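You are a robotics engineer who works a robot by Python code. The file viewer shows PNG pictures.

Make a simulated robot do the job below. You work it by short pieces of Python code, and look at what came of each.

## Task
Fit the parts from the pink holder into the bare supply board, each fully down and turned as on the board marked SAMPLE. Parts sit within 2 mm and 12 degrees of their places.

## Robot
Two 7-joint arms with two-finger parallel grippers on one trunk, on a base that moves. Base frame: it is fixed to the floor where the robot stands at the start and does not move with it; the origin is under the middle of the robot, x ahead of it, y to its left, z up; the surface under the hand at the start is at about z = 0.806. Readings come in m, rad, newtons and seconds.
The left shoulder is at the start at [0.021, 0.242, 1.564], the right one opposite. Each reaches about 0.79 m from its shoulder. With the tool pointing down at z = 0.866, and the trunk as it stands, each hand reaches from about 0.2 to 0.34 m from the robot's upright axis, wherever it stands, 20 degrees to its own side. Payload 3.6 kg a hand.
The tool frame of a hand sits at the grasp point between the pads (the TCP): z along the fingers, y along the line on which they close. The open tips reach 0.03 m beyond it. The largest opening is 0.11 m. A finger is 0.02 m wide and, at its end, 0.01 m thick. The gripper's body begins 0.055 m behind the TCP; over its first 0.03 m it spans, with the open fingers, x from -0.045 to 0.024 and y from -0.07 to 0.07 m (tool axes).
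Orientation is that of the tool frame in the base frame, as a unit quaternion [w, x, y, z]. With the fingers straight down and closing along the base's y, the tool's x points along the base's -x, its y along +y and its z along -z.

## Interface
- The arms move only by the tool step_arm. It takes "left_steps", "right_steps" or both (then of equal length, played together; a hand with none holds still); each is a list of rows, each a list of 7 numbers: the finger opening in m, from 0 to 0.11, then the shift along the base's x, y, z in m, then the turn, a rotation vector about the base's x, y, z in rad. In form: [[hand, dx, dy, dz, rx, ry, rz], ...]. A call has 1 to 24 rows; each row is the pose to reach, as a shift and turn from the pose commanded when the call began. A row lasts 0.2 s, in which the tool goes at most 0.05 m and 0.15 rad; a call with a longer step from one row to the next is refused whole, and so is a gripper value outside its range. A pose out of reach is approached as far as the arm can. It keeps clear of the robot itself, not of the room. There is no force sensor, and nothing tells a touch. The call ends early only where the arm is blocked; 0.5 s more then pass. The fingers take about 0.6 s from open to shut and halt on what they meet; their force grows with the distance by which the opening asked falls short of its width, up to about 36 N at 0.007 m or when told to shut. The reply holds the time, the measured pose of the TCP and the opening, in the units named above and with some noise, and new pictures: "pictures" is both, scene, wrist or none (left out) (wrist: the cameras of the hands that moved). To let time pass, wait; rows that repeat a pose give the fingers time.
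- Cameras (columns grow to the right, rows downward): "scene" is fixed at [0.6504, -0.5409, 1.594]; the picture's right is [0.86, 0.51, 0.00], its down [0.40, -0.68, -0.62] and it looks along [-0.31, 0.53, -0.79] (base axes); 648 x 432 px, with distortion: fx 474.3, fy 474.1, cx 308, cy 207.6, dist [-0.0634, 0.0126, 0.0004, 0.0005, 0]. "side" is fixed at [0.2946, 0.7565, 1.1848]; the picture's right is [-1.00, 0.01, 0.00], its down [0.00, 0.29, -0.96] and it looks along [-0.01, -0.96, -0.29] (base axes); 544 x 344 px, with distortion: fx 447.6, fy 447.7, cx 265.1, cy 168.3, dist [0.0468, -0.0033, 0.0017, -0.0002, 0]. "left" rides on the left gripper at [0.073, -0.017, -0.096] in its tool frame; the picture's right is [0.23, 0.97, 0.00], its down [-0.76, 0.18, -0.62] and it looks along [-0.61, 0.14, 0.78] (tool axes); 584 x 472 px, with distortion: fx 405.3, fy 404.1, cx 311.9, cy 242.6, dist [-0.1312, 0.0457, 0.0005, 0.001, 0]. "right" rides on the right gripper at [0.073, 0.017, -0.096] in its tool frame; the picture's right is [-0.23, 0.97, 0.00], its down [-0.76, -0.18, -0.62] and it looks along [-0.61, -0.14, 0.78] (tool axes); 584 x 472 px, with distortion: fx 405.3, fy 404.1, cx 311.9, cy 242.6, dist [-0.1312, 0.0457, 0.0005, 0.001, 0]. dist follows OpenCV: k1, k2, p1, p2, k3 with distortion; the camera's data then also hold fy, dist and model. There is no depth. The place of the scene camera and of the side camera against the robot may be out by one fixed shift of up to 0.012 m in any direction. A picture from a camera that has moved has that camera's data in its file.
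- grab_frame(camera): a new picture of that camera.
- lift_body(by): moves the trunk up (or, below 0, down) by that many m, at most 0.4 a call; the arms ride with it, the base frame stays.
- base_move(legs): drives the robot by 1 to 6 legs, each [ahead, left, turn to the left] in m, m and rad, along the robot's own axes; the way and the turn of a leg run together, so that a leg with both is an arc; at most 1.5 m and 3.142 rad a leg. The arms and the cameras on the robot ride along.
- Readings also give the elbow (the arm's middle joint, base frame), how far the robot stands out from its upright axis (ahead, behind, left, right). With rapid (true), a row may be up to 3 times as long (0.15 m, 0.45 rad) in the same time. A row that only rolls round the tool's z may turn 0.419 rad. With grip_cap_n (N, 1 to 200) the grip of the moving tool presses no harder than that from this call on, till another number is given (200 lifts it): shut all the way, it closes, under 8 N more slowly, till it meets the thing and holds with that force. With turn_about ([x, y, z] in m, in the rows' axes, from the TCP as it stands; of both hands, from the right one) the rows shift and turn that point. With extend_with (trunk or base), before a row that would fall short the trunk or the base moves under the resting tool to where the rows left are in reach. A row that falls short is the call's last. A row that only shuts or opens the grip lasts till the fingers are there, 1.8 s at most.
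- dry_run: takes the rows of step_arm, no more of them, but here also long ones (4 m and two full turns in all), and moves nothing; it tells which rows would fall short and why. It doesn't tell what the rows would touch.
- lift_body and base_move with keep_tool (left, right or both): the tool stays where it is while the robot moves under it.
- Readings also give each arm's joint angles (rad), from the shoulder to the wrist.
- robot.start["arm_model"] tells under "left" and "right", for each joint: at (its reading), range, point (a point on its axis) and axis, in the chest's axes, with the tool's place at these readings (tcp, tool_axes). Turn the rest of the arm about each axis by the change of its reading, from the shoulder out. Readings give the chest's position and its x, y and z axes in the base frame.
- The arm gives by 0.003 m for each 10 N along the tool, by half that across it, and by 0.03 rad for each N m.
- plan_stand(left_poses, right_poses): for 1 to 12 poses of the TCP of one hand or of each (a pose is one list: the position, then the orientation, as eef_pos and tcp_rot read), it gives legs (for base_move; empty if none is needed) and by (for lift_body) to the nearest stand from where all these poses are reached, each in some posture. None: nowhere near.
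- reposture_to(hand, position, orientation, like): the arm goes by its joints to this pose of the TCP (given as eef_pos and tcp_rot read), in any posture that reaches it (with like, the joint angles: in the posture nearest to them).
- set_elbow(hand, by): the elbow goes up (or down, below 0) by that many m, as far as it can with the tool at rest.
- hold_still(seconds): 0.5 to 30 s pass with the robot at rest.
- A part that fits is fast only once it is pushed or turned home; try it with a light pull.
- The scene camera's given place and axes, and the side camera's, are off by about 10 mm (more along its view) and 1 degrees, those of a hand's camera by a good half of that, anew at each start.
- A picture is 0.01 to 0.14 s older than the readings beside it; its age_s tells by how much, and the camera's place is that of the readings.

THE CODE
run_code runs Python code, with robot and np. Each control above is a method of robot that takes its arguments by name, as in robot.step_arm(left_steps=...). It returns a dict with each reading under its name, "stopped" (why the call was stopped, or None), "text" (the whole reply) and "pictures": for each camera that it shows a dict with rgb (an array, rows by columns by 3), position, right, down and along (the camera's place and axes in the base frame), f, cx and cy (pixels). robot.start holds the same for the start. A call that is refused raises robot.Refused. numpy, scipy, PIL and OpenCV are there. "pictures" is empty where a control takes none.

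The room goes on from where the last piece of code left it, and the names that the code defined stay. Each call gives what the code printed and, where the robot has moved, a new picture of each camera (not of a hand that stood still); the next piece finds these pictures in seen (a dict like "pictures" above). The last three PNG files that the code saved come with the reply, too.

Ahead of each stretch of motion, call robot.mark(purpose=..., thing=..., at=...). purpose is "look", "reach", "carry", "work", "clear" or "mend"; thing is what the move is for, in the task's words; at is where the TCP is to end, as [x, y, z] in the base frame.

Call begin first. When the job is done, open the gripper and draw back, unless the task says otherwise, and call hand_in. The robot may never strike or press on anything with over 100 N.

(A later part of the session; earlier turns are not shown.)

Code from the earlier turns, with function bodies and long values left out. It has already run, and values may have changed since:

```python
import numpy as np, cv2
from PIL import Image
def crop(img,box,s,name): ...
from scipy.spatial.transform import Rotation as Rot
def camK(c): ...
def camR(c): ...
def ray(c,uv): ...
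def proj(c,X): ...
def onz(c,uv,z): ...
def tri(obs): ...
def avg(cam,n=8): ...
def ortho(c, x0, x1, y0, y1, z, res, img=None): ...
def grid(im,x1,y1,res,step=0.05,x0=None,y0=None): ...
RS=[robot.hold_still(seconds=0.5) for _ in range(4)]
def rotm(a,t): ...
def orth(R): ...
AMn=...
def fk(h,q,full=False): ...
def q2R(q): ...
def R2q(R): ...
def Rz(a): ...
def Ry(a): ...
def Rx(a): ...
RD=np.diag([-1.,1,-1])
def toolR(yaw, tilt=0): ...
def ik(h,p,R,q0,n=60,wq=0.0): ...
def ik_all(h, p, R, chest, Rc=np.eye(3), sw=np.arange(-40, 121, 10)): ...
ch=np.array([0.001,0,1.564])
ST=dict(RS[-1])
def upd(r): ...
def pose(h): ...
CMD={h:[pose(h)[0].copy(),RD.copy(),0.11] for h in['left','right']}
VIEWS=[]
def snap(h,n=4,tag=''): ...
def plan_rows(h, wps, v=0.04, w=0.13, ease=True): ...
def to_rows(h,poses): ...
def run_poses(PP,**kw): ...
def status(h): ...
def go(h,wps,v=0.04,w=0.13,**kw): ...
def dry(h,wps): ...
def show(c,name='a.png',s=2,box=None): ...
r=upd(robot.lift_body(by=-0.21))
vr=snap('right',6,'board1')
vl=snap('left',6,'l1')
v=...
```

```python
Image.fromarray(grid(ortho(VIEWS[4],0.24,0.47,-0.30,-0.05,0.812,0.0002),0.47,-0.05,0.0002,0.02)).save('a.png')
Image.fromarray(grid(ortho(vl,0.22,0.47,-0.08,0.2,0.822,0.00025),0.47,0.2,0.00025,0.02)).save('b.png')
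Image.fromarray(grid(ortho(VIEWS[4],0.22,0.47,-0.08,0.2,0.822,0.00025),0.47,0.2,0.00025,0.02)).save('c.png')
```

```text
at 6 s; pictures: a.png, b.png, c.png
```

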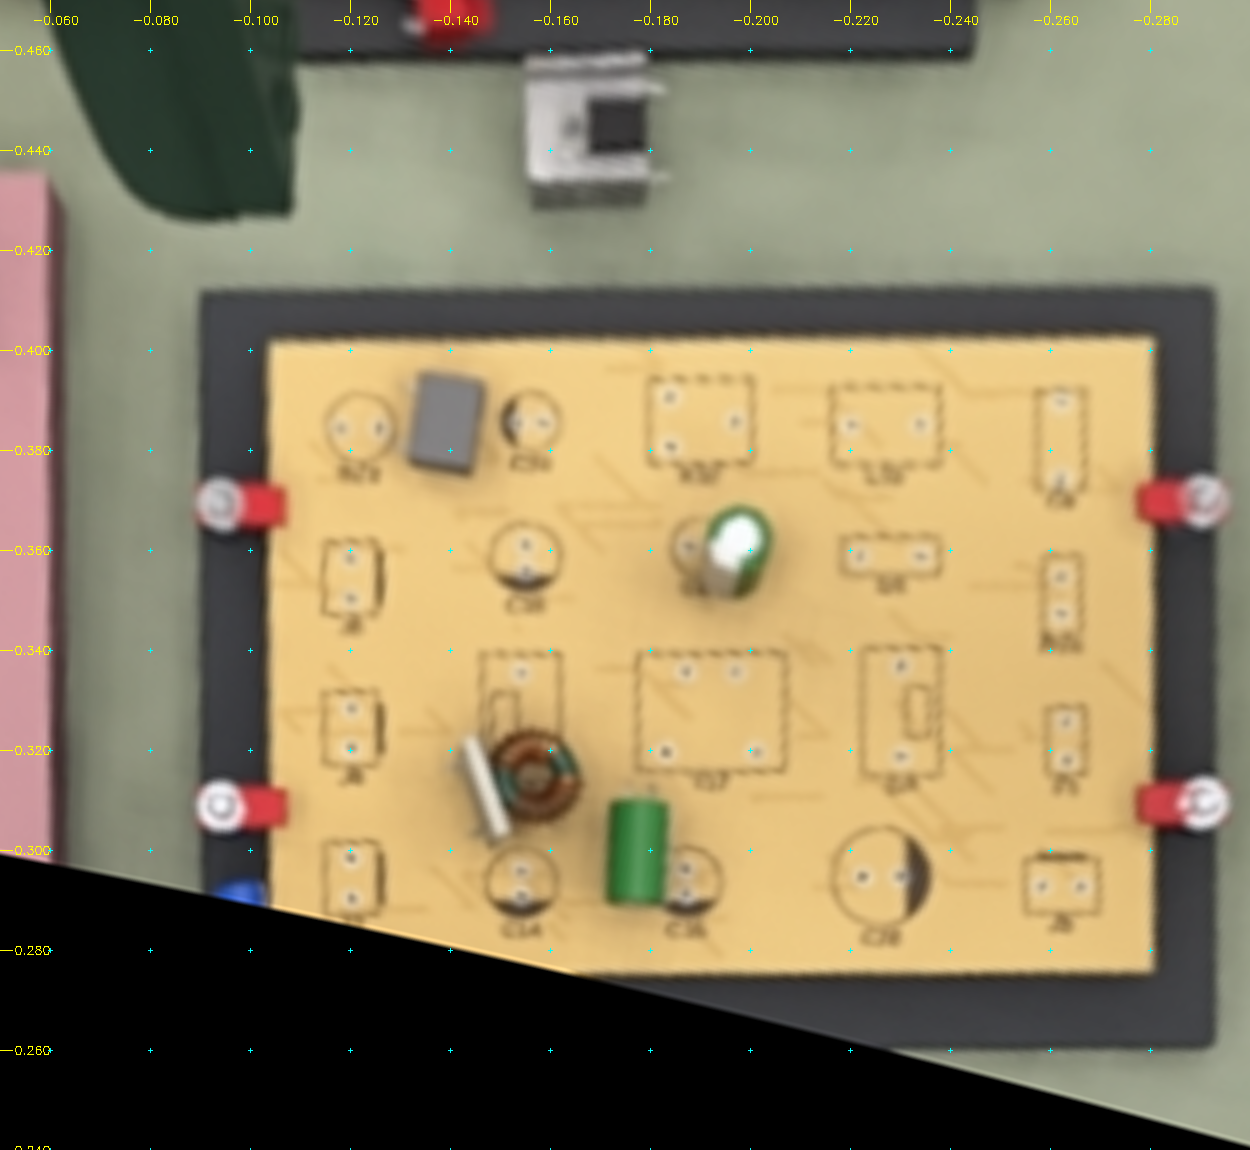

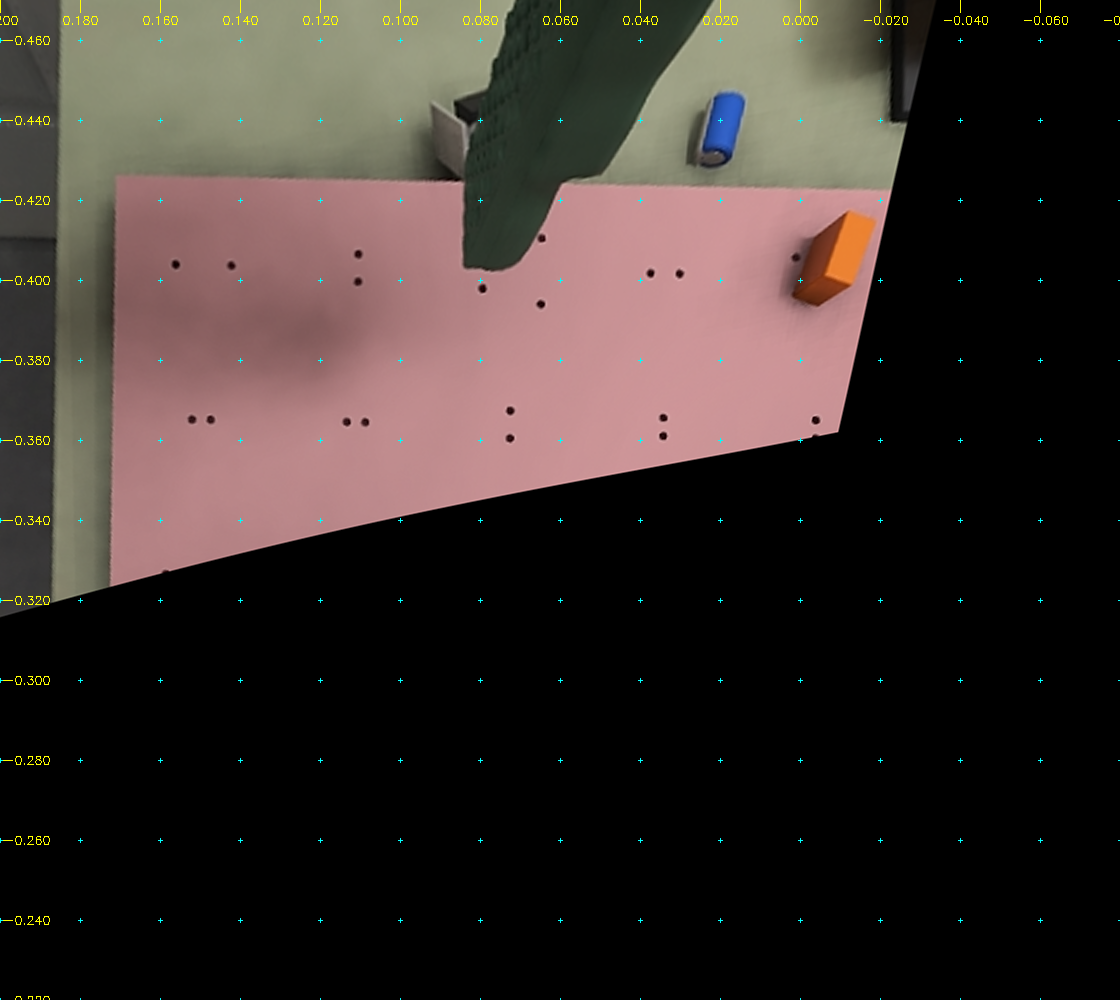

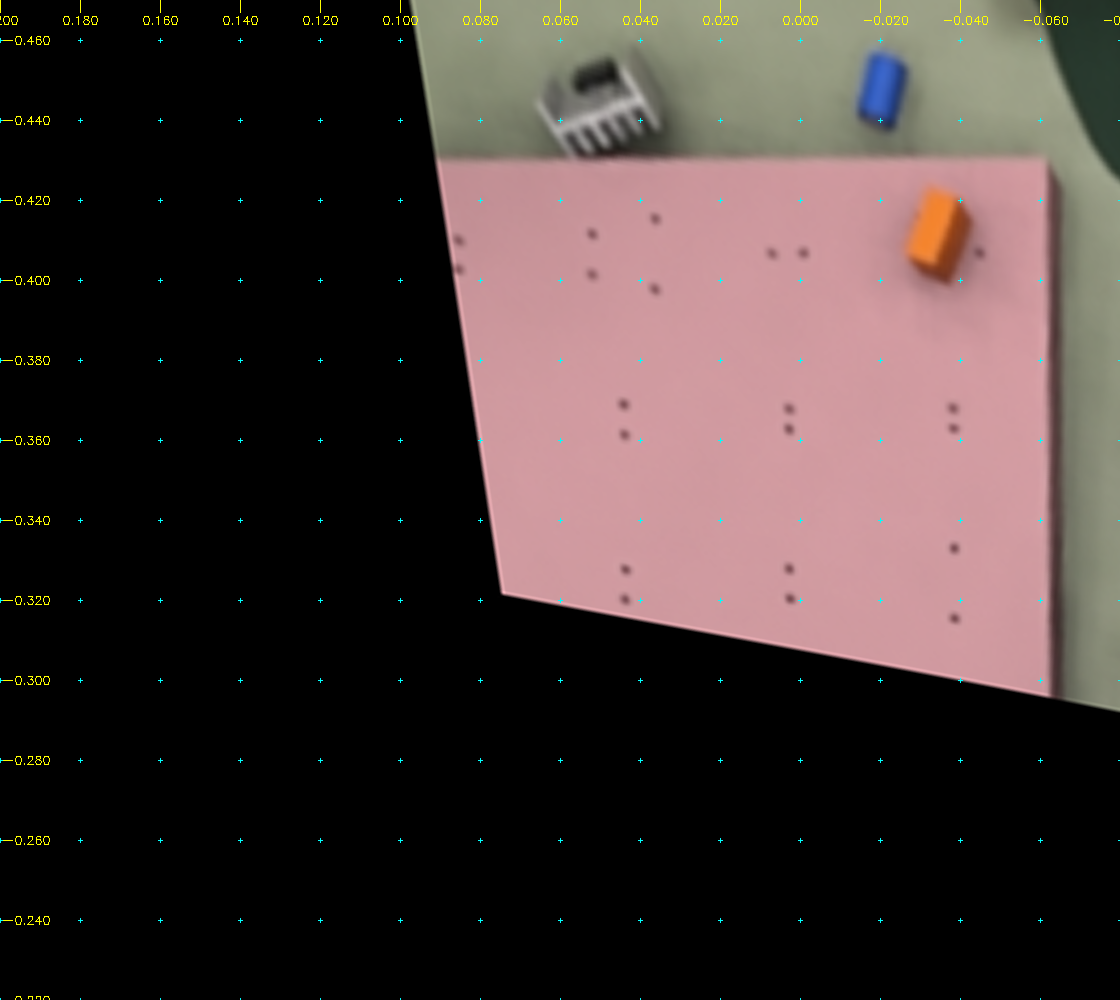

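```python
from scipy import ndimage as ndi
def blobs(img,sig=1.0,thr=0.02,kind='dark'):
    f=img.astype(np.float32)
    g=np.log(f[...,0]*0.6+f[...,1]*0.4+8)
    L=ndi.gaussian_laplace(g,sig)*sig**2
    mx=(ndi.maximum_filter(L,3)==L)&(L>thr);mx[:3]=mx[-3:]=False;mx[:,:3]=mx[:,-3:]=False
    out=[]
    for y,x in zip(*np.nonzero(mx)):
        gx=(L[y,x+1]-L[y,x-1])/2;gy=(L[y+1,x]-L[y-1,x])/2
        H=np.array([[L[y,x+1]-2*L[y,x]+L[y,x-1],(L[y+1,x+1]-L[y+1,x-1]-L[y-1,x+1]+L[y-1,x-1])/4],[0,L[y+1,x]-2*L[y,x]+L[y-1,x]]]);H[1,0]=H[0,1]
        ev=np.linalg.eigvalsh(H)
        if ev[1]>=0 or ev[1]/ev[0]<0.3: continue
        d=-np.linalg.solve(H,[gx,gy])
        if np.abs(d).max()>1: continue
        out.append((x+d[0],y+d[1],L[y,x]))
    return np.array(out).reshape(-1,3)
BH0={'J7':[(0.2879,-0.1182),(0.2957,-0.1182)],'J8':[(0.3176,-0.1182),(0.3254,-0.1182)],'C14':[(0.2883,-0.1518),(0.2933,-0.1518)],'C15':[(0.2883,-0.1843),(0.2933,-0.1843)],
'C20':[(0.2919,-0.2192),(0.2919,-0.2266)],'J5':[(0.2899,-0.2544),(0.2899,-0.2623)],'F1':[(0.3148,-0.2595),(0.3224,-0.2595)],'Q19':[(0.3156,-0.2268),(0.3333,-0.2268)],
'T17':[(0.3165,-0.1804),(0.3165,-0.1982),(0.3324,-0.1843),(0.3324,-0.1943)],'Q16':[(0.3147,-0.1518),(0.3324,-0.1518)],'C18':[(0.3527,-0.1528),(0.3577,-0.1528)],'C11':[(0.3571,-0.185),(0.3571,-0.190)],
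'D3':[(0.3553,-0.2192),(0.3553,-0.231)],'C10':[(0.3821,-0.1512),(0.3821,-0.1563)],'K12':[(0.3871,-0.1815),(0.3772,-0.1815),(0.382,-0.1943)],'L13':[(0.3812,-0.2172),(0.3812,-0.231)],'C9':[(0.3855,-0.2587),(0.3708,-0.2587)]}
# the rest from the high view, mapped into the same frame
src=np.array([(0.2906,-0.1202),(0.2930,-0.2584),(0.3852,-0.2341),(0.3362,-0.1542),(0.3907,-0.1840)]);dst=np.array([(0.2879,-0.1182),(0.2899,-0.2544),(0.3812,-0.231),(0.3324,-0.1518),(0.3871,-0.1815)])
M=np.linalg.lstsq(np.c_[src,np.ones(5)],dst,rcond=None)[0]
for k,v in {'J6':[(0.3504,-0.1202),(0.3584,-0.1202)],'BZ':[(0.3845,-0.1183),(0.3845,-0.1258)],'RV':[(0.3473,-0.2622),(0.3548,-0.2622)]}.items(): BH0[k]=[tuple(np.r_[p,1]@M) for p in v]
BN=[(k,i) for k in BH0 for i in range(len(BH0[k]))]
MAP={'B':np.array([BH0[k][i] for k,i in BN]),'zB':0.815}
HH=[(0.4068,-0.0448),(0.4068,-0.0298),(0.4068,-0.0008),(0.4068,0.0072),(0.4155,0.0362),(0.3978,0.0362),(0.4116,0.052),(0.4016,0.052),(0.410,0.0855),(0.4027,0.0855),(0.4065,0.119),(0.4065,0.134),
(0.368,-0.0382),(0.363,-0.0382),(0.368,0.0028),(0.363,0.0028),(0.369,0.044),(0.3615,0.044),(0.3653,0.0825),(0.3653,0.0875),(0.3653,0.1238),(0.3653,0.1288),
(0.333,-0.0386),(0.3155,-0.0386),(0.328,0.0026),(0.3204,0.0026),(0.3278,0.0436),(0.3203,0.0436)]
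MAP['H']=np.array(HH);MAP['zH']=0.822
def P3(k): return np.c_[MAP[k],np.full(len(MAP[k]),MAP['z'+k])]
def assoc(c,k,sig,thr,search=0.012,scales=(1.0,),tol=0.0011,angs=(0,)):
    b=blobs(c['rgb'],sig,thr)
    col=cv2.blur(c['rgb'],(9,9)).astype(float)[b[:,1].round().astype(int),b[:,0].round().astype(int)]
    ok=(col[:,0]>col[:,2]*1.12)&(col[:,0]>col[:,1]*1.03)&(col[:,0]>70)
    b=b[ok]
    if len(b)<3: return {}
    W=onz(c,b[:,:2],MAP['z'+k])[:,:2];Mp=MAP[k];m=Mp.mean(0);best=(0,None)
    from scipy.spatial import cKDTree
    T=cKDTree(W)
    for s in scales:
      for a in angs:
        Q=m+(Mp-m)@Rz(a)[:2,:2].T*s
        D=(W[None]-Q[:,None]).reshape(-1,2);D=D[np.linalg.norm(D,axis=1)<search]
        if not len(D):continue
        d,_=T.query((Q[None]+D[:,None]).reshape(-1,2));sc=np.maximum(0,1-(d.reshape(len(D),-1)/tol/1.5)**2).sum(1);j=sc.argmax()
        if sc[j]>best[0]:best=(sc[j],Q+D[j])
    if best[1] is None: return {}
    Q=best[1]
    for it in range(4):
        d,j=T.query(Q);g=d<tol*(1.6 if it<2 else 1)
        if g.sum()<3:return {}
        z=Mp[:,0]+1j*Mp[:,1];w=W[j,0]+1j*W[j,1]
        co=np.linalg.lstsq(np.c_[z[g],np.ones(g.sum())],w[g],rcond=None)[0];zz=co[0]*z+co[1];Q=np.c_[zz.real,zz.imag]
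    d,j=T.query(Q);g=d<tol
    return {(k,int(i)):b[j[i],:2] for i in np.nonzero(g)[0]}
sc=np.arange(0.92,1.06,0.01);an=np.radians([-1.5,-0.75,0,0.75,1.5])
for c in VIEWS:
    if c['hand'] in('left','right'):
        c['obs']={}
        if c['hand']=='right':c['obs'].update(assoc(c,'B',1.0,0.012,0.012,sc,0.0007,an))
        c['obs'].update(assoc(c,'H',1.3,0.04,0.045 if c['hand']=='left' else 0.015,sc,0.001,an))
        print(c['i'],c['hand'],c['tag'],sum(k[0]=='B' for k in c['obs']),sum(k[0]=='H' for k in c['obs']))
def drawobs(c,s=2):
    im=cv2.resize(c['rgb'],None,fx=s,fy=s,interpolation=cv2.INTER_CUBIC)
    for k,uv in c['obs'].items():
        p=tuple(int(round(x)) for x in (np.array(uv)+0.5)*s-0.5);cv2.circle(im,p,6,(0,255,255),1);cv2.putText(im,str(k[1]),(p[0]+6,p[1]),0,0.35,(0,0,255),1)
    return im
Image.fromarray(np.vstack([drawobs(VIEWS[3])[:300],drawobs(VIEWS[4])[:340],drawobs(VIEWS[5])[:560]])).save('a.png')
Image.fromarray(np.vstack([drawobs(VIEWS[2])[:300],drawobs(VIEWS[6])[:400]])).save('b.png')
```

```text
2 left start 0 15
3 right start 18 7
4 right high 34 19
5 right board1 35 4
6 left l1 0 17
at 6 s; pictures: a.png, b.png
```

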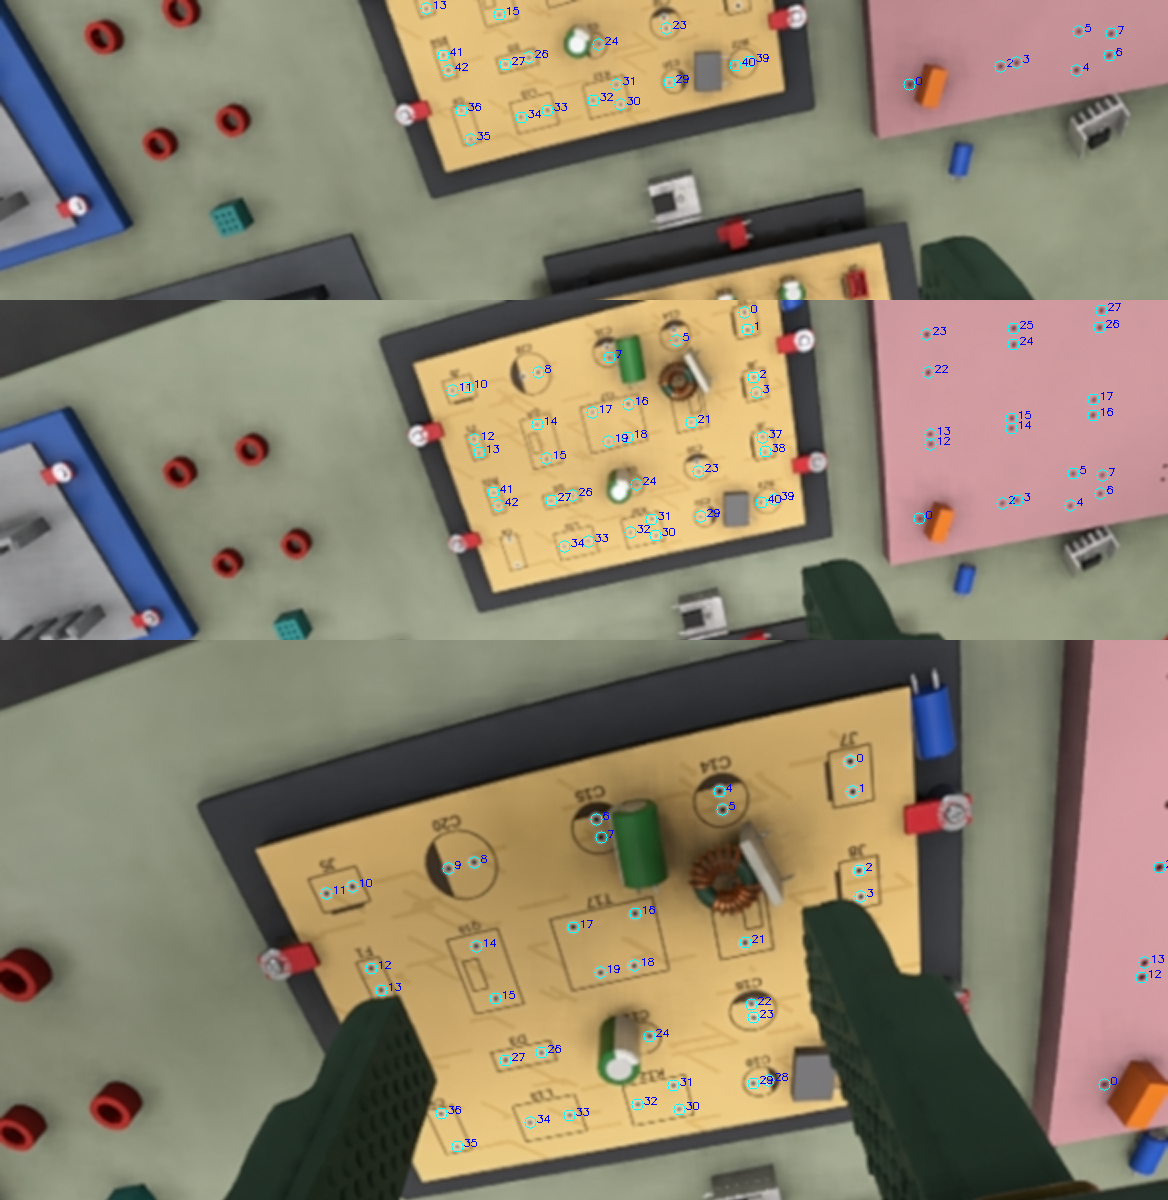

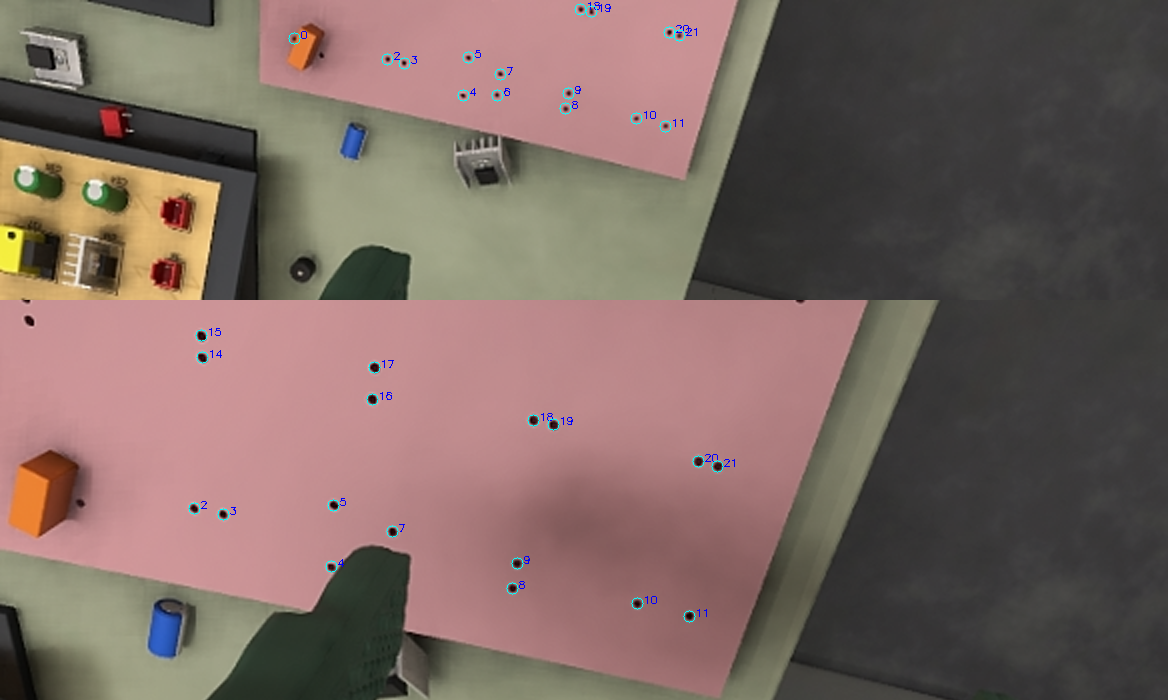

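```python
MOUNT0={}
for h,s in(('left',-1),('right',1)):
    c=VIEWS[2 if h=='left' else 3]
    MOUNT0[h]=(np.array([0.073,s*0.017,-0.096]),c['Rt'].T@camR(c));print(h,MOUNT0[h][1].T)
MOUNT={h:(v[0].copy(),v[1].copy()) for h,v in MOUNT0.items()}
def mkcam(c,p,R):
    d=dict(c);d['position']=np.array(p);d['right'],d['down'],d['along']=R[:,0],R[:,1],R[:,2];return d
def toolcam(c): return mkcam(c,*MOUNT[c['hand']])
def zoom(c,ctr,half,s,gain=1.0,lines=(),pts=(),ticks=10):
    hx,hy=(half,half) if np.isscalar(half) else half
    x0=int(round(ctr[0]))-hx;y0=int(round(ctr[1]))-hy
    Mx=np.array([[1/s,0,x0-0.5+0.5/s],[0,1/s,y0-0.5+0.5/s]])
    im=cv2.warpAffine(c['rgb'],Mx,(2*hx*s,2*hy*s),flags=cv2.INTER_CUBIC|cv2.WARP_INVERSE_MAP)
    if gain!=1: im=(255*(im/255.)**(1/gain)).astype(np.uint8)
    f=lambda p:((np.array(p)-[x0,y0]+0.5)*s-0.5)
    for L in lines:
        col=(0,255,255)
        if isinstance(L,tuple):L,col=L
        cv2.polylines(im,[np.round(f(L)*16).astype(np.int32).reshape(-1,1,2)],False,col,1,cv2.LINE_AA,4)
    for p in pts: cv2.drawMarker(im,tuple(int(round(x)) for x in f(p)),(255,0,255),cv2.MARKER_CROSS,9,1)
    if ticks:
        for x in range((x0//ticks+1)*ticks,x0+2*hx,ticks):
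            u=int(round(f((x,0))[0]));cv2.line(im,(u,0),(u,8),(255,255,0),1);cv2.putText(im,str(x),(u-12,20),0,0.38,(255,255,0),1)
        for y in range((y0//ticks+1)*ticks,y0+2*hy,ticks):
            u=int(round(f((0,y))[1]));cv2.line(im,(0,u),(8,u),(255,255,0),1);cv2.putText(im,str(y),(10,u+4),0,0.38,(255,255,0),1)
    return im
def tile(ims,n,name):
    H=max(i.shape[0] for i in ims);W=max(i.shape[1] for i in ims)
    ims=[np.pad(i,((0,H-i.shape[0]+2),(0,W-i.shape[1]+2),(0,0))) for i in ims]
    while len(ims)%n:ims.append(ims[0]*0)
    Image.fromarray(np.vstack([np.hstack(ims[i:i+n]) for i in range(0,len(ims),n)])).save(name)
def fingerlines(c,s,g=None):
    g=c['grip'] if g is None else g
    return proj(toolcam(c),[[0.01,s*g/2,0.0],[0.01,s*g/2,0.03],[-0.01,s*g/2,0.03],[-0.01,s*g/2,0.0]])
for nm,ids in(('a.png',(3,5)),('b.png',(2,))):
    ims=[]
    for i in ids:
        c=VIEWS[i]
        for s in(-1,1):
            L=fingerlines(c,s);ims.append(zoom(c,L[1:3].mean(0)+[0,0],42,7,1.8,[L]));print(i,s,L[1:3].ravel())
    tile(ims,2,nm)
```

```text
left [[ 0.2276  0.9737 -0.0005]
 [-0.7619  0.1778 -0.6228]
 [-0.6063  0.1422  0.7824]]
right [[-0.226   0.9741 -0.001 ]
 [-0.762  -0.1774 -0.6228]
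 [-0.6069 -0.14    0.7824]]
3 -1 [160.4668 194.9995 182.3991 236.5032]
3 1 [465.4232 131.4098 465.8828 182.0912]
5 -1 [210.3462 183.7441 229.3509 227.1858]
5 1 [406.0619 142.8283 411.0945 192.2673]
2 -1 [158.3232 131.561  157.7549 182.1829]
2 1 [462.3728 194.9435 440.3547 236.4933]
at 6 s; pictures: a.png, b.png
```

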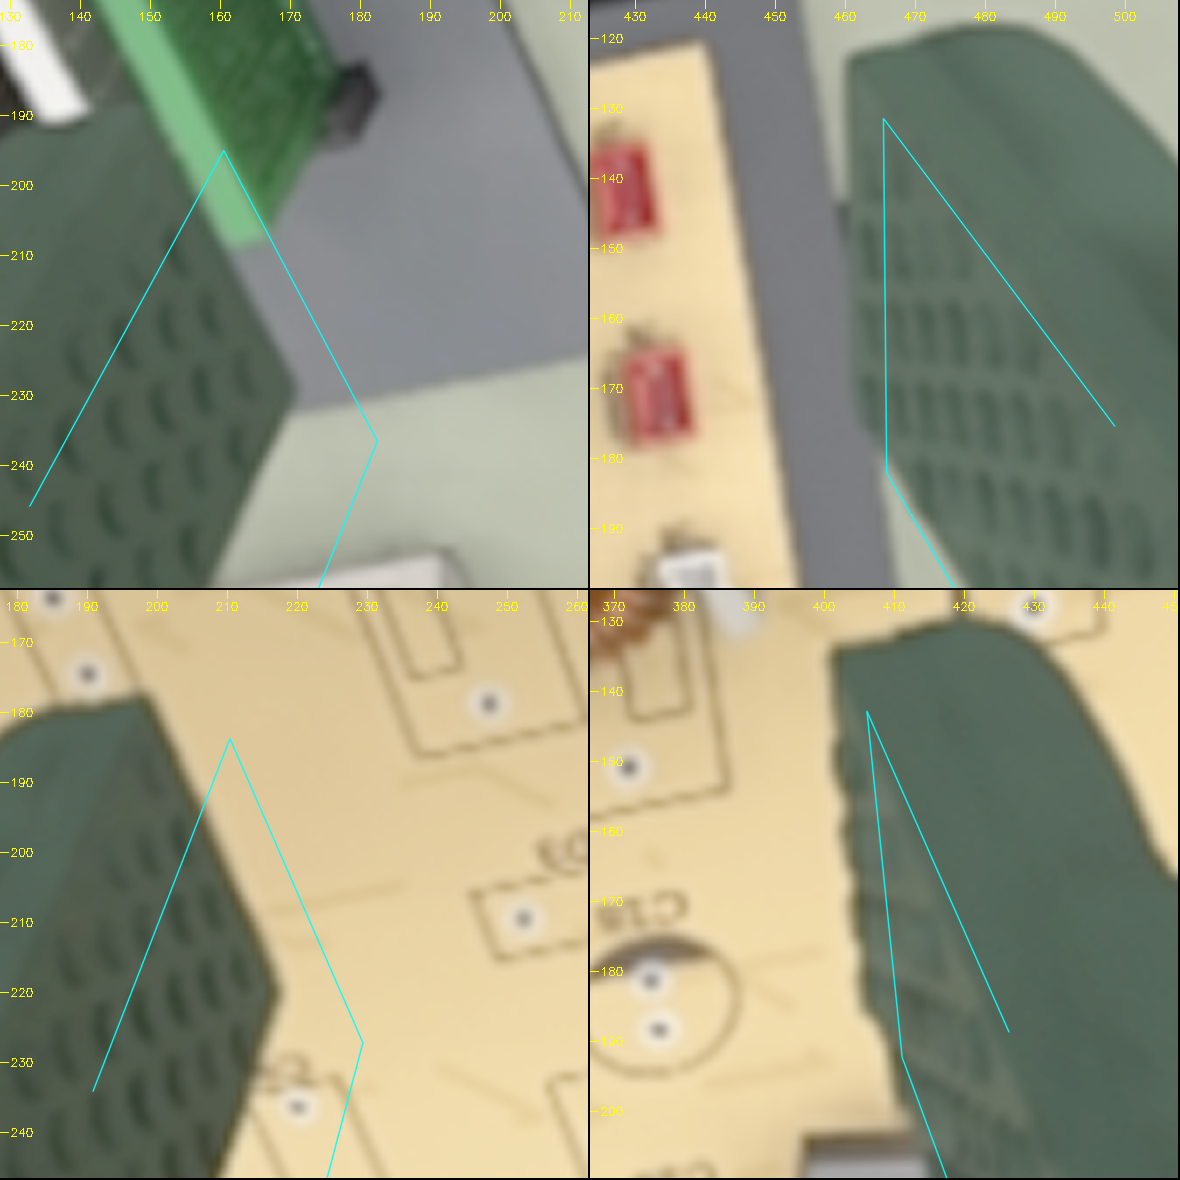

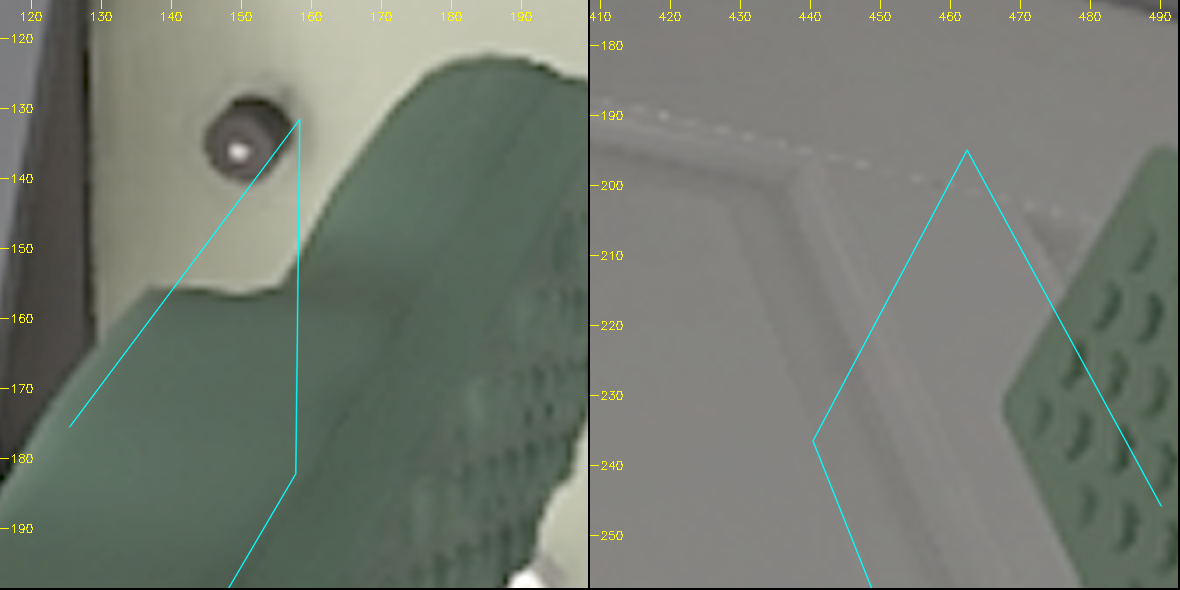

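```python
tile([zoom(VIEWS[2],(200,152),42,7,1.8),zoom(VIEWS[6],(200,152),42,7,1.8)],2,'a.png')
FING={'right':[(0.11,-1,1,(149,189)),(0.11,-1,-1,(171.3,229.5)),(0.11,1,1,(460,122.7)),(0.11,1,-1,(462.3,174.5)),(0.07,-1,1,(198.7,177)),(0.07,-1,-1,(217.8,220.5)),(0.07,1,1,(401,134)),(0.07,1,-1,(406,185.5))],
'left':[(0.11,1,1,(489.5,194)),(0.11,1,-1,(467.3,231.5)),(0.11,-1,1,(204.7,127))]}
from scipy.sparse import lil_matrix
FG={'dy':0.0,'dz':0.0,'dx':0.0}
def rv2R(v): return Rot.from_rotvec(v).as_matrix()
def projRt(c,p,R,X):
    q=(X-p)@R;x=q[:,0]/q[:,2];y=q[:,1]/q[:,2];k1,k2,p1,p2,k3=c['dist']
    r2=x*x+y*y;f=1+k1*r2+k2*r2**2
    return np.c_[c['f']*(x*f+2*p1*x*y+p2*(r2+2*x*x))+c['cx'],c['fy']*(y*f+p1*(r2+2*y*y)+2*p2*x*y)+c['cy']]
def meas_pose(c):
    # mean of the TCP reading and of the pose implied by the camera's given place
    t0,R0=MOUNT0[c['hand']];Rt=camR(c)@R0.T
    return c['tcp'],c['Rt'],c['position']-Rt@t0,Rt
def BA(views,verbose=True,sp=0.0006,sr=0.0012,nfev=30):
    views=[c for c in views if len(c.get('obs',{}))>=3]
    nB,nH=len(MAP['B']),len(MAP['H']);nv=len(views)
    o_m=0;o_f=12;o_z=15;o_B=17;o_H=o_B+2*nB;o_v=o_H+2*nH;N=o_v+6*nv
    x0=np.zeros(N)
    for j,h in enumerate(['left','right']):
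        x0[6*j:6*j+3]=MOUNT[h][0]-MOUNT0[h][0];x0[6*j+3:6*j+6]=Rot.from_matrix(MOUNT[h][1]@MOUNT0[h][1].T).as_rotvec()
    x0[12:15]=FG['dx'],FG['dy'],FG['dz'];x0[15]=MAP['zB'];x0[16]=MAP['zH'];x0[o_B:o_H]=MAP['B'].ravel();x0[o_H:o_v]=MAP['H'].ravel()
    for i,c in enumerate(views): x0[o_v+6*i:o_v+6*i+6]=c.get('dpose',np.zeros(6))
    idx=[np.array([(k[1] if k[0]=='B' else nB+k[1]) for k in c['obs']]) for c in views];uvs=[np.array(list(c['obs'].values())) for c in views]
    def unpack(x):
        Mo={h:(MOUNT0[h][0]+x[6*j:6*j+3],rv2R(x[6*j+3:6*j+6])@MOUNT0[h][1]) for j,h in enumerate(['left','right'])}
        X=np.r_[np.c_[x[o_B:o_H].reshape(-1,2),np.full(nB,x[15])],np.c_[x[o_H:o_v].reshape(-1,2),np.full(nH,x[16])]]
        return Mo,X
    def res(x,S=None):
        Mo,X=unpack(x);out=[]
        def add(r,cols):
            if S is not None:S.append((len(r),cols))
            out.append(r)
        add(x[:12]/np.tile([.008,.008,.008,.012,.012,.012],2),'diag0')
        add(x[12:15]/[0.0004,0.0006,0.0004],'diag12')
        add((x[o_B:o_v]-x0[o_B:o_v])/0.05,'diag%d'%o_B)
        for j,h in enumerate(['left','right']):
            F=FING[h];Xf=np.array([[e*(0.01+x[12]),s*(g/2+x[13]),0.03+x[14]] for g,s,e,_ in F])
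            add(((projRt(VIEWS[2+j],*Mo[h],Xf)-np.array([f[3] for f in F]))/0.8).ravel(),list(range(6*j,6*j+6))+[12,13,14])
        for i,c in enumerate(views):
            d=x[o_v+6*i:o_v+6*i+6];h=c['hand'];j=0 if h=='left' else 1
            Rt=rv2R(d[3:])@c['Rt'];p=c['tcp']+d[:3]
            add(np.r_[d[:3]/sp,d[3:]/sr],'diag%d'%(o_v+6*i))
            r=(projRt(c,p+Rt@Mo[h][0],Rt@Mo[h][1],X[idx[i]])-uvs[i])/0.2
            r=r/np.sqrt(np.sqrt(1+(r**2).sum(1,keepdims=True)/4))
            add(r.ravel(),('v',i,j))
        return np.concatenate(out)
    S=[];r0=res(x0,S);J=lil_matrix((len(r0),N),dtype=int);k=0
    for n,cols in S:
        if isinstance(cols,str):
            s=int(cols[4:])
            for a in range(n):J[k+a,s+a]=1
        elif isinstance(cols,tuple):
            _,i,j=cols;J[k:k+n,6*j:6*j+6]=1;J[k:k+n,15:17]=1;J[k:k+n,o_v+6*i:o_v+6*i+6]=1
            for a,ii in enumerate(idx[i]):J[k+2*a:k+2*a+2,o_B+2*ii:o_B+2*ii+2]=1
        else:J[k:k+n,cols]=1
        k+=n
    from scipy.optimize._numdiff import approx_derivative,group_columns
    J=J.tocsr();grp=group_columns(J);x=x0.copy()
    for it in range(nfev):
        r=res(x);Jm=approx_derivative(res,x,method='2-point',abs_step=1e-7,sparsity=(J,grp),f0=r)
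        Hs=(Jm.T@Jm).toarray();dx=-np.linalg.solve(Hs,Jm.T@r);x+=dx
        if np.abs(dx).max()<2e-6:break
    Mo,X=unpack(x);MOUNT.update(Mo);FG.update(dx=x[12],dy=x[13],dz=x[14]);MAP.update(B=X[:nB,:2].copy(),H=X[nB:,:2].copy(),zB=x[15],zH=x[16])
    sd=np.sqrt(np.diag(np.linalg.inv(Hs)))
    print('it',it,'cost',(res(x)**2).sum().round(1),'n',len(r0));print('mount L',x[:3]*1e3,np.degrees(x[3:6]),'sd',sd[:3]*1e3);print('mount R',x[6:9]*1e3,np.degrees(x[9:12]),'sd',sd[6:9]*1e3);print('finger',x[12:15]*1e3,'z',x[15:17],sd[15:17]*1e3,'xy sd',sd[o_B:o_B+2]*1e3)
    for i,c in enumerate(views):
        c['dpose']=d=x[o_v+6*i:o_v+6*i+6].copy();e=proj(cam(c),X[idx[i]])-uvs[i]
        if verbose: print(c['i'],c['hand'],c['tag'],len(e),'rms %.2f'%np.sqrt((e**2).mean()),'dp',np.round(d[:3]*1e3,2),'dr',np.round(np.degrees(d[3:]),2),'cam-tcp',np.round((meas_pose(c)[2]-c['tcp'])*1e3,1),'cmd-tcp',np.round((c['cmd'][0]-c['tcp'])*1e3,1))
def tpose(c):
    d=c.get('dpose',np.zeros(6));return c['tcp']+d[:3],rv2R(d[3:])@c['Rt']
def cam(c):
    if c['hand'] not in MOUNT: return mkcam(c,*FIX[c['hand']])
    p,Rt=tpose(c);t,R=MOUNT[c['hand']];return mkcam(c,p+Rt@t,Rt@R)
FIX={k:(VIEWS[i]['position'],camR(VIEWS[i])) for i,k in enumerate(['scene','side'])}
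BA(VIEWS)
for k in BH0:
    p=np.array([MAP['B'][i] for i,n in enumerate(BN) if n[0]==k]);print(k,p.mean(0),np.round((p[1]-p[0])*1e3,2))
```

```text
it 29 cost 6845.7 n 507
mount L [ -1.5645 -16.0503  -8.1883] [-0.1583  0.2409 -1.0218] sd [0.7883 0.8665 1.0937]
mount R [-5.204   1.9001  0.1336] [-0.0458  0.5382 -0.1391] sd [0.6118 0.4861 1.0663]
finger [-0.2334  0.5227  0.0207] z [0.8138 0.8256] [1.5652 1.7625] xy sd [0.7638 0.5735]
2 left start 15 rms 11.27 dp [-0.08  0.08 -0.07] dr [0.01 0.01 0.  ] cam-tcp [ 1.9  2.2 -0.6] cmd-tcp [0. 0. 0.]
3 right start 25 rms 0.71 dp [-0.28  0.17 -0.27] dr [-0.    0.02 -0.03] cam-tcp [-1.5  0.5 -1.3] cmd-tcp [0. 0. 0.]
4 right high 53 rms 0.69 dp [ 0.04 -0.03  0.19] dr [-0.   -0.01  0.01] cam-tcp [-1.2 -0.4 -0.6] cmd-tcp [-0.5 -0.8 -0.3]
5 right board1 39 rms 0.35 dp [ 0.22 -0.33  0.1 ] dr [ 0.02 -0.01  0.01] cam-tcp [-0.7  0.5 -1.2] cmd-tcp [ 1.  -0.3 -1.8]
6 left l1 17 rms 17.49 dp [0.07 0.1  0.05] dr [ 0.   -0.    0.01] cam-tcp [ 0.3  1.4 -0.5] cmd-tcp [ 0.4  0.3 -1.1]
J7 [ 0.2965 -0.1165] [7.89 0.03]
J8 [ 0.3263 -0.1165] [7.73 0.02]
C14 [ 0.2955 -0.1504] [4.88 0.03]
C15 [ 0.2956 -0.1831] [4.93 0.01]
C20 [ 0.2966 -0.2219] [ 0.03 -7.34]
J5 [ 0.2947 -0.2578] [-0.06 -7.91]
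F1 [ 0.3235 -0.2588] [7.4  0.13]
Q19 [ 0.3295 -0.2259] [17.83 -0.02]
T17 [ 0.3294 -0.1881] [  0.01 -17.99]
Q16 [ 0.326  -0.1511] [22.5   1.44]
C18 [ 0.3601 -0.1513] [4.82 0.02]
C11 [ 0.3596 -0.1869] [-4.95 -6.27]
D3 [ 0.3602 -0.2239] [  0.02 -11.79]
C10 [ 0.3869 -0.1523] [ 0.07 -4.79]
K12 [ 0.3869 -0.1844] [-9.65 -0.04]
L13 [ 0.3862 -0.2229] [  0.02 -13.71]
C9 [ 0.3832 -0.2577] [-14.57  -0.23]
J6 [ 0.356  -0.1164] [7.58 0.06]
BZ [ 0.3858 -0.1184] [-0.06 -7.29]
RV [ 0.3524 -0.2577] [7.2  0.06]
at 6 s; pictures: a.png
```

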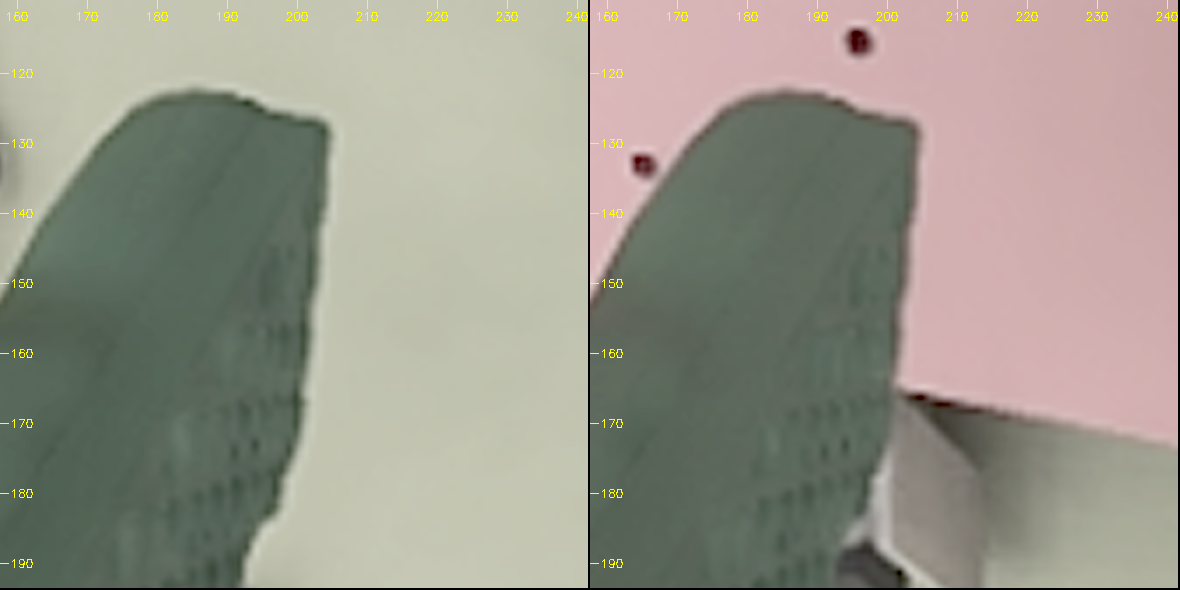

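```python
from scipy.optimize._numdiff import approx_derivative,group_columns
FING['left'].append((0.11,-1,-1,(199.8,175)))
def BA(views,verbose=True,sp=0.0006,sr=0.0012,nfev=14,plain=0,last=99):
    views=[c for c in views if len(c.get('obs',{}))>=3]
    nB,nH=len(MAP['B']),len(MAP['H']);nv=len(views)
    o_B=17;o_H=o_B+2*nB;o_v=o_H+2*nH;N=o_v+6*nv
    x0=np.zeros(N)
    for j,h in enumerate(['left','right']):
        x0[6*j:6*j+3]=MOUNT[h][0]-MOUNT0[h][0];x0[6*j+3:6*j+6]=Rot.from_matrix(MOUNT[h][1]@MOUNT0[h][1].T).as_rotvec()
    x0[12:15]=FG['dx'],FG['dy'],FG['dz'];x0[15]=MAP['zB'];x0[16]=MAP['zH'];x0[o_B:o_H]=MAP['B'].ravel();x0[o_H:o_v]=MAP['H'].ravel()
    for i,c in enumerate(views): x0[o_v+6*i:o_v+6*i+6]=c.get('dpose',np.zeros(6))
    idx=[np.array([(k[1] if k[0]=='B' else nB+k[1]) for k in c['obs']]) for c in views];uvs=[np.array(list(c['obs'].values())) for c in views]
    Wt=[np.ones((len(u),1)) for u in uvs]
    def unpack(x):
        Mo={h:(MOUNT0[h][0]+x[6*j:6*j+3],rv2R(x[6*j+3:6*j+6])@MOUNT0[h][1]) for j,h in enumerate(['left','right'])}
        X=np.r_[np.c_[x[o_B:o_H].reshape(-1,2),np.full(nB,x[15])],np.c_[x[o_H:o_v].reshape(-1,2),np.full(nH,x[16])]]
        return Mo,X
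    def res(x,S=None,rew=False):
        Mo,X=unpack(x);out=[]
        def add(r,cols):
            if S is not None:S.append((len(r),cols))
            out.append(r)
        add(x[:12]/np.tile([.008,.008,.008,.012,.012,.012],2),'diag0')
        add(x[12:15]/[0.0004,0.0006,0.0004],'diag12')
        add((x[o_B:o_v]-x0[o_B:o_v])/0.2,'diag%d'%o_B)
        for j,h in enumerate(['left','right']):
            F=FING[h];Xf=np.array([[e*(0.01+x[12]),s*(g/2+x[13]),0.03+x[14]] for g,s,e,_ in F])
            add(((projRt(VIEWS[2+j],*Mo[h],Xf)-np.array([f[3] for f in F]))/0.8).ravel(),list(range(6*j,6*j+6))+[12,13,14])
        for i,c in enumerate(views):
            d=x[o_v+6*i:o_v+6*i+6];h=c['hand'];j=0 if h=='left' else 1
            Rt=rv2R(d[3:])@c['Rt'];p=c['tcp']+d[:3]
            add(np.r_[d[:3]/sp,d[3:]/sr]*c.get('wp',1.0),'diag%d'%(o_v+6*i))
            r=(projRt(c,p+Rt@Mo[h][0],Rt@Mo[h][1],X[idx[i]])-uvs[i])/0.2
            if rew:Wt[i]=1/np.sqrt(1+(r**2).sum(1,keepdims=True)/4)
            add((r*Wt[i]).ravel(),('v',i,j))
        return np.concatenate(out)
    S=[];r0=res(x0,S);J=lil_matrix((len(r0),N),dtype=int);k=0
    for n,cols in S:
        if isinstance(cols,str):
            s=int(cols[4:])
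            for a in range(n):J[k+a,s+a]=1
        elif isinstance(cols,tuple):
            _,i,j=cols;J[k:k+n,6*j:6*j+6]=1;J[k:k+n,15:17]=1;J[k:k+n,o_v+6*i:o_v+6*i+6]=1
            for a,ii in enumerate(idx[i]):J[k+2*a:k+2*a+2,o_B+2*ii:o_B+2*ii+2]=1
        else:J[k:k+n,cols]=1
        k+=n
    J=J.tocsr();grp=group_columns(J);x=x0.copy()
    for it in range(nfev):
        r=res(x,rew=it>=plain);Jm=approx_derivative(res,x,method='2-point',abs_step=1e-7,sparsity=(J,grp),f0=r)
        Hs=(Jm.T@Jm).toarray();dx=-np.linalg.solve(Hs,Jm.T@r);x+=dx
        if np.abs(dx).max()<1e-5 and it>plain:break
    Mo,X=unpack(x);MOUNT.update(Mo);FG.update(dx=x[12],dy=x[13],dz=x[14]);MAP.update(B=X[:nB,:2].copy(),H=X[nB:,:2].copy(),zB=x[15],zH=x[16])
    sd=np.sqrt(np.diag(np.linalg.inv(Hs)))
    print('it',it,'cost',(res(x)**2).sum().round(1),'n',len(r0));print('mount L',np.round(x[:3]*1e3,2),np.round(np.degrees(x[3:6]),2),'sd',np.round(sd[:3]*1e3,2));print('mount R',np.round(x[6:9]*1e3,2),np.round(np.degrees(x[9:12]),2),'sd',np.round(sd[6:9]*1e3,2));print('finger',x[12:15]*1e3,'z',x[15:17],sd[15:17]*1e3,'B0',MAP['B'][0],'H2',MAP['H'][2],'xy sd',sd[o_B:o_B+2]*1e3)
    for i,c in enumerate(views):
        c['dpose']=d=x[o_v+6*i:o_v+6*i+6].copy();e=proj(cam(c),X[idx[i]])-uvs[i]
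        if verbose and i>=len(views)-last: print(c['i'],c['hand'],c['tag'],len(e),'rms %.2f'%np.sqrt((e**2).mean()),'dp',np.round(d[:3]*1e3,2),'dr',np.round(np.degrees(d[3:]),2),'cam-tcp',np.round((meas_pose(c)[2]-c['tcp'])*1e3,1),'cmd-tcp',np.round((c['cmd'][0]-c['tcp'])*1e3,1))
BA(VIEWS,plain=4)
def bi(k,i): return BN.index((k,i))
def fixmap():
    seen_={k for c in VIEWS for k in c.get('obs',{})}
    if ('B',bi('Q16',0)) not in seen_: MAP['B'][bi('Q16',0)]=MAP['B'][bi('Q16',1)]-[0.018,0]
    if ('B',bi('C11',1)) not in seen_: MAP['B'][bi('C11',1)]=MAP['B'][bi('C11',0)]-[0,0.005]
    if ('H',1) not in seen_: MAP['H'][1]=MAP['H'][0]+[0,0.015]
fixmap()
def place(k): return np.array([MAP['B'][i] for i,n in enumerate(BN) if n[0]==k])
for k in BH0:
    p=place(k);print(k,p.mean(0),np.round((p[1]-p[0])*1e3,2))
print(MAP['H'])
```

```text
it 6 cost 61.8 n 509
mount L [ -0.17 -13.73  -8.49] [ 0.62 -0.17 -0.77] sd [0.69 0.56 1.02]
mount R [-5.23  1.75 -0.06] [-0.11  0.59 -0.15] sd [0.59 0.39 1.03]
finger [-0.2027  0.5622  0.0214] z [0.8127 0.8152] [1.4191 1.4086] B0 [ 0.2923 -0.116 ] H2 [0.4117 0.0061] xy sd [0.7101 0.4234]
2 left start 15 rms 0.08 dp [-0.07 -0.11 -0.23] dr [0.01 0.01 0.01] cam-tcp [ 1.9  2.2 -0.6] cmd-tcp [0. 0. 0.]
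3 right start 25 rms 0.08 dp [-0.15  0.14 -0.17] dr [ 0.01  0.02 -0.06] cam-tcp [-1.5  0.5 -1.3] cmd-tcp [0. 0. 0.]
4 right high 53 rms 0.10 dp [-0.02 -0.03  0.37] dr [-0.01 -0.01  0.02] cam-tcp [-1.2 -0.4 -0.6] cmd-tcp [-0.5 -0.8 -0.3]
5 right board1 39 rms 0.07 dp [-0.05 -0.11 -0.34] dr [ 0.02 -0.    0.02] cam-tcp [-0.7  0.5 -1.2] cmd-tcp [ 1.  -0.3 -1.8]
6 left l1 17 rms 0.04 dp [0.27 0.11 0.37] dr [-0.02 -0.01  0.02] cam-tcp [ 0.3  1.4 -0.5] cmd-tcp [ 0.4  0.3 -1.1]
J7 [ 0.2963 -0.116 ] [7.92 0.03]
J8 [ 0.3262 -0.116 ] [7.75 0.02]
C14 [ 0.2953 -0.15  ] [4.89 0.03]
C15 [ 0.2954 -0.1829] [4.94 0.02]
C20 [ 0.2965 -0.2218] [ 0.03 -7.36]
J5 [ 0.2946 -0.2578] [-0.06 -7.93]
F1 [ 0.3234 -0.2587] [7.41 0.15]
Q19 [ 0.3294 -0.2258] [17.88  0.01]
T17 [ 0.3293 -0.1878] [  0.01 -18.05]
Q16 [ 0.3281 -0.15  ] [18.  0.]
C18 [ 0.3601 -0.1509] [4.84 0.02]
C11 [ 0.3621 -0.1859] [ 0. -5.]
D3 [ 0.3602 -0.2237] [  0.02 -11.82]
C10 [ 0.387  -0.1519] [ 0.08 -4.82]
K12 [ 0.387  -0.1841] [-9.68 -0.04]
L13 [ 0.3862 -0.2227] [  0.02 -13.75]
C9 [ 0.3832 -0.2576] [-14.61  -0.24]
J6 [ 0.356  -0.1159] [7.6  0.06]
BZ [ 0.3859 -0.1179] [ 0.07 -7.33]
RV [ 0.3524 -0.2576] [7.18 0.08]
[[ 0.4117 -0.0389]
 [ 0.4117 -0.0239]
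 [ 0.4117  0.0061]
 [ 0.4116  0.0141]
 [ 0.4206  0.0439]
 [ 0.4026  0.044 ]
 [ 0.4166  0.06  ]
 [ 0.4065  0.06  ]
 [ 0.4154  0.094 ]
 [ 0.4079  0.0939]
 [ 0.4116  0.1284]
 [ 0.4116  0.1434]
 [ 0.3723 -0.032 ]
 [ 0.3673 -0.032 ]
 [ 0.3723  0.0101]
 [ 0.3672  0.01  ]
 [ 0.3734  0.052 ]
 [ 0.3659  0.0519]
 [ 0.3698  0.0913]
 [ 0.3696  0.0963]
 [ 0.3697  0.1334]
 [ 0.3697  0.1384]
 [ 0.3369 -0.032 ]
 [ 0.3191 -0.0321]
 [ 0.3318  0.0101]
 [ 0.3242  0.0099]
 [ 0.3316  0.0519]
 [ 0.324   0.052 ]]
at 6 s; pictures: none, as the robot has not moved
```

```python
COR={'b_nr':{5:(128,104),4:(207,31),0:(205,284),1:(269,200)},
'b_nl':{5:(454,23),0:(260,217),1:(271,230)},
'b_fr':{5:(211,270),4:(246,146),3:(222,85),0:(262,316),1:(216,200)},
'b_fl':{4:(402,112),3:(392,45),0:(312,244),1:(209,230)},
'h_fr':{4:(445,131),3:(439,68),2:(130,41),0:(337,234),1:(190,237)},
'h_fl':{2:(342,89),6:(360,198),0:(383,167),1:(168,299)},
'h_nl':{0:(316,138),1:(285,298)},
'h_nr':{0:(264,200),1:(279,237)},
's_nr':{3:(274,155),4:(294,209),0:(310,313)},
's_nl':{3:(440,121),2:(110,91),0:(357,239),1:(166,223)},
's_fr':{3:(297,270),0:(373,328)},
's_fl':{3:(460,242),2:(90,215),0:(417,246),1:(106,193)}}
ims=[]
for k,v in COR.items():
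    for i,uv in v.items():
        im=zoom(VIEWS[i],uv,8,11,1.2,pts=[uv],ticks=0);cv2.putText(im,'%s %d'%(k,i),(2,12),0,0.45,(255,255,0),1);ims.append(im)
tile(ims,7,'a.png')
```

```text
at 6 s; pictures: a.png
```

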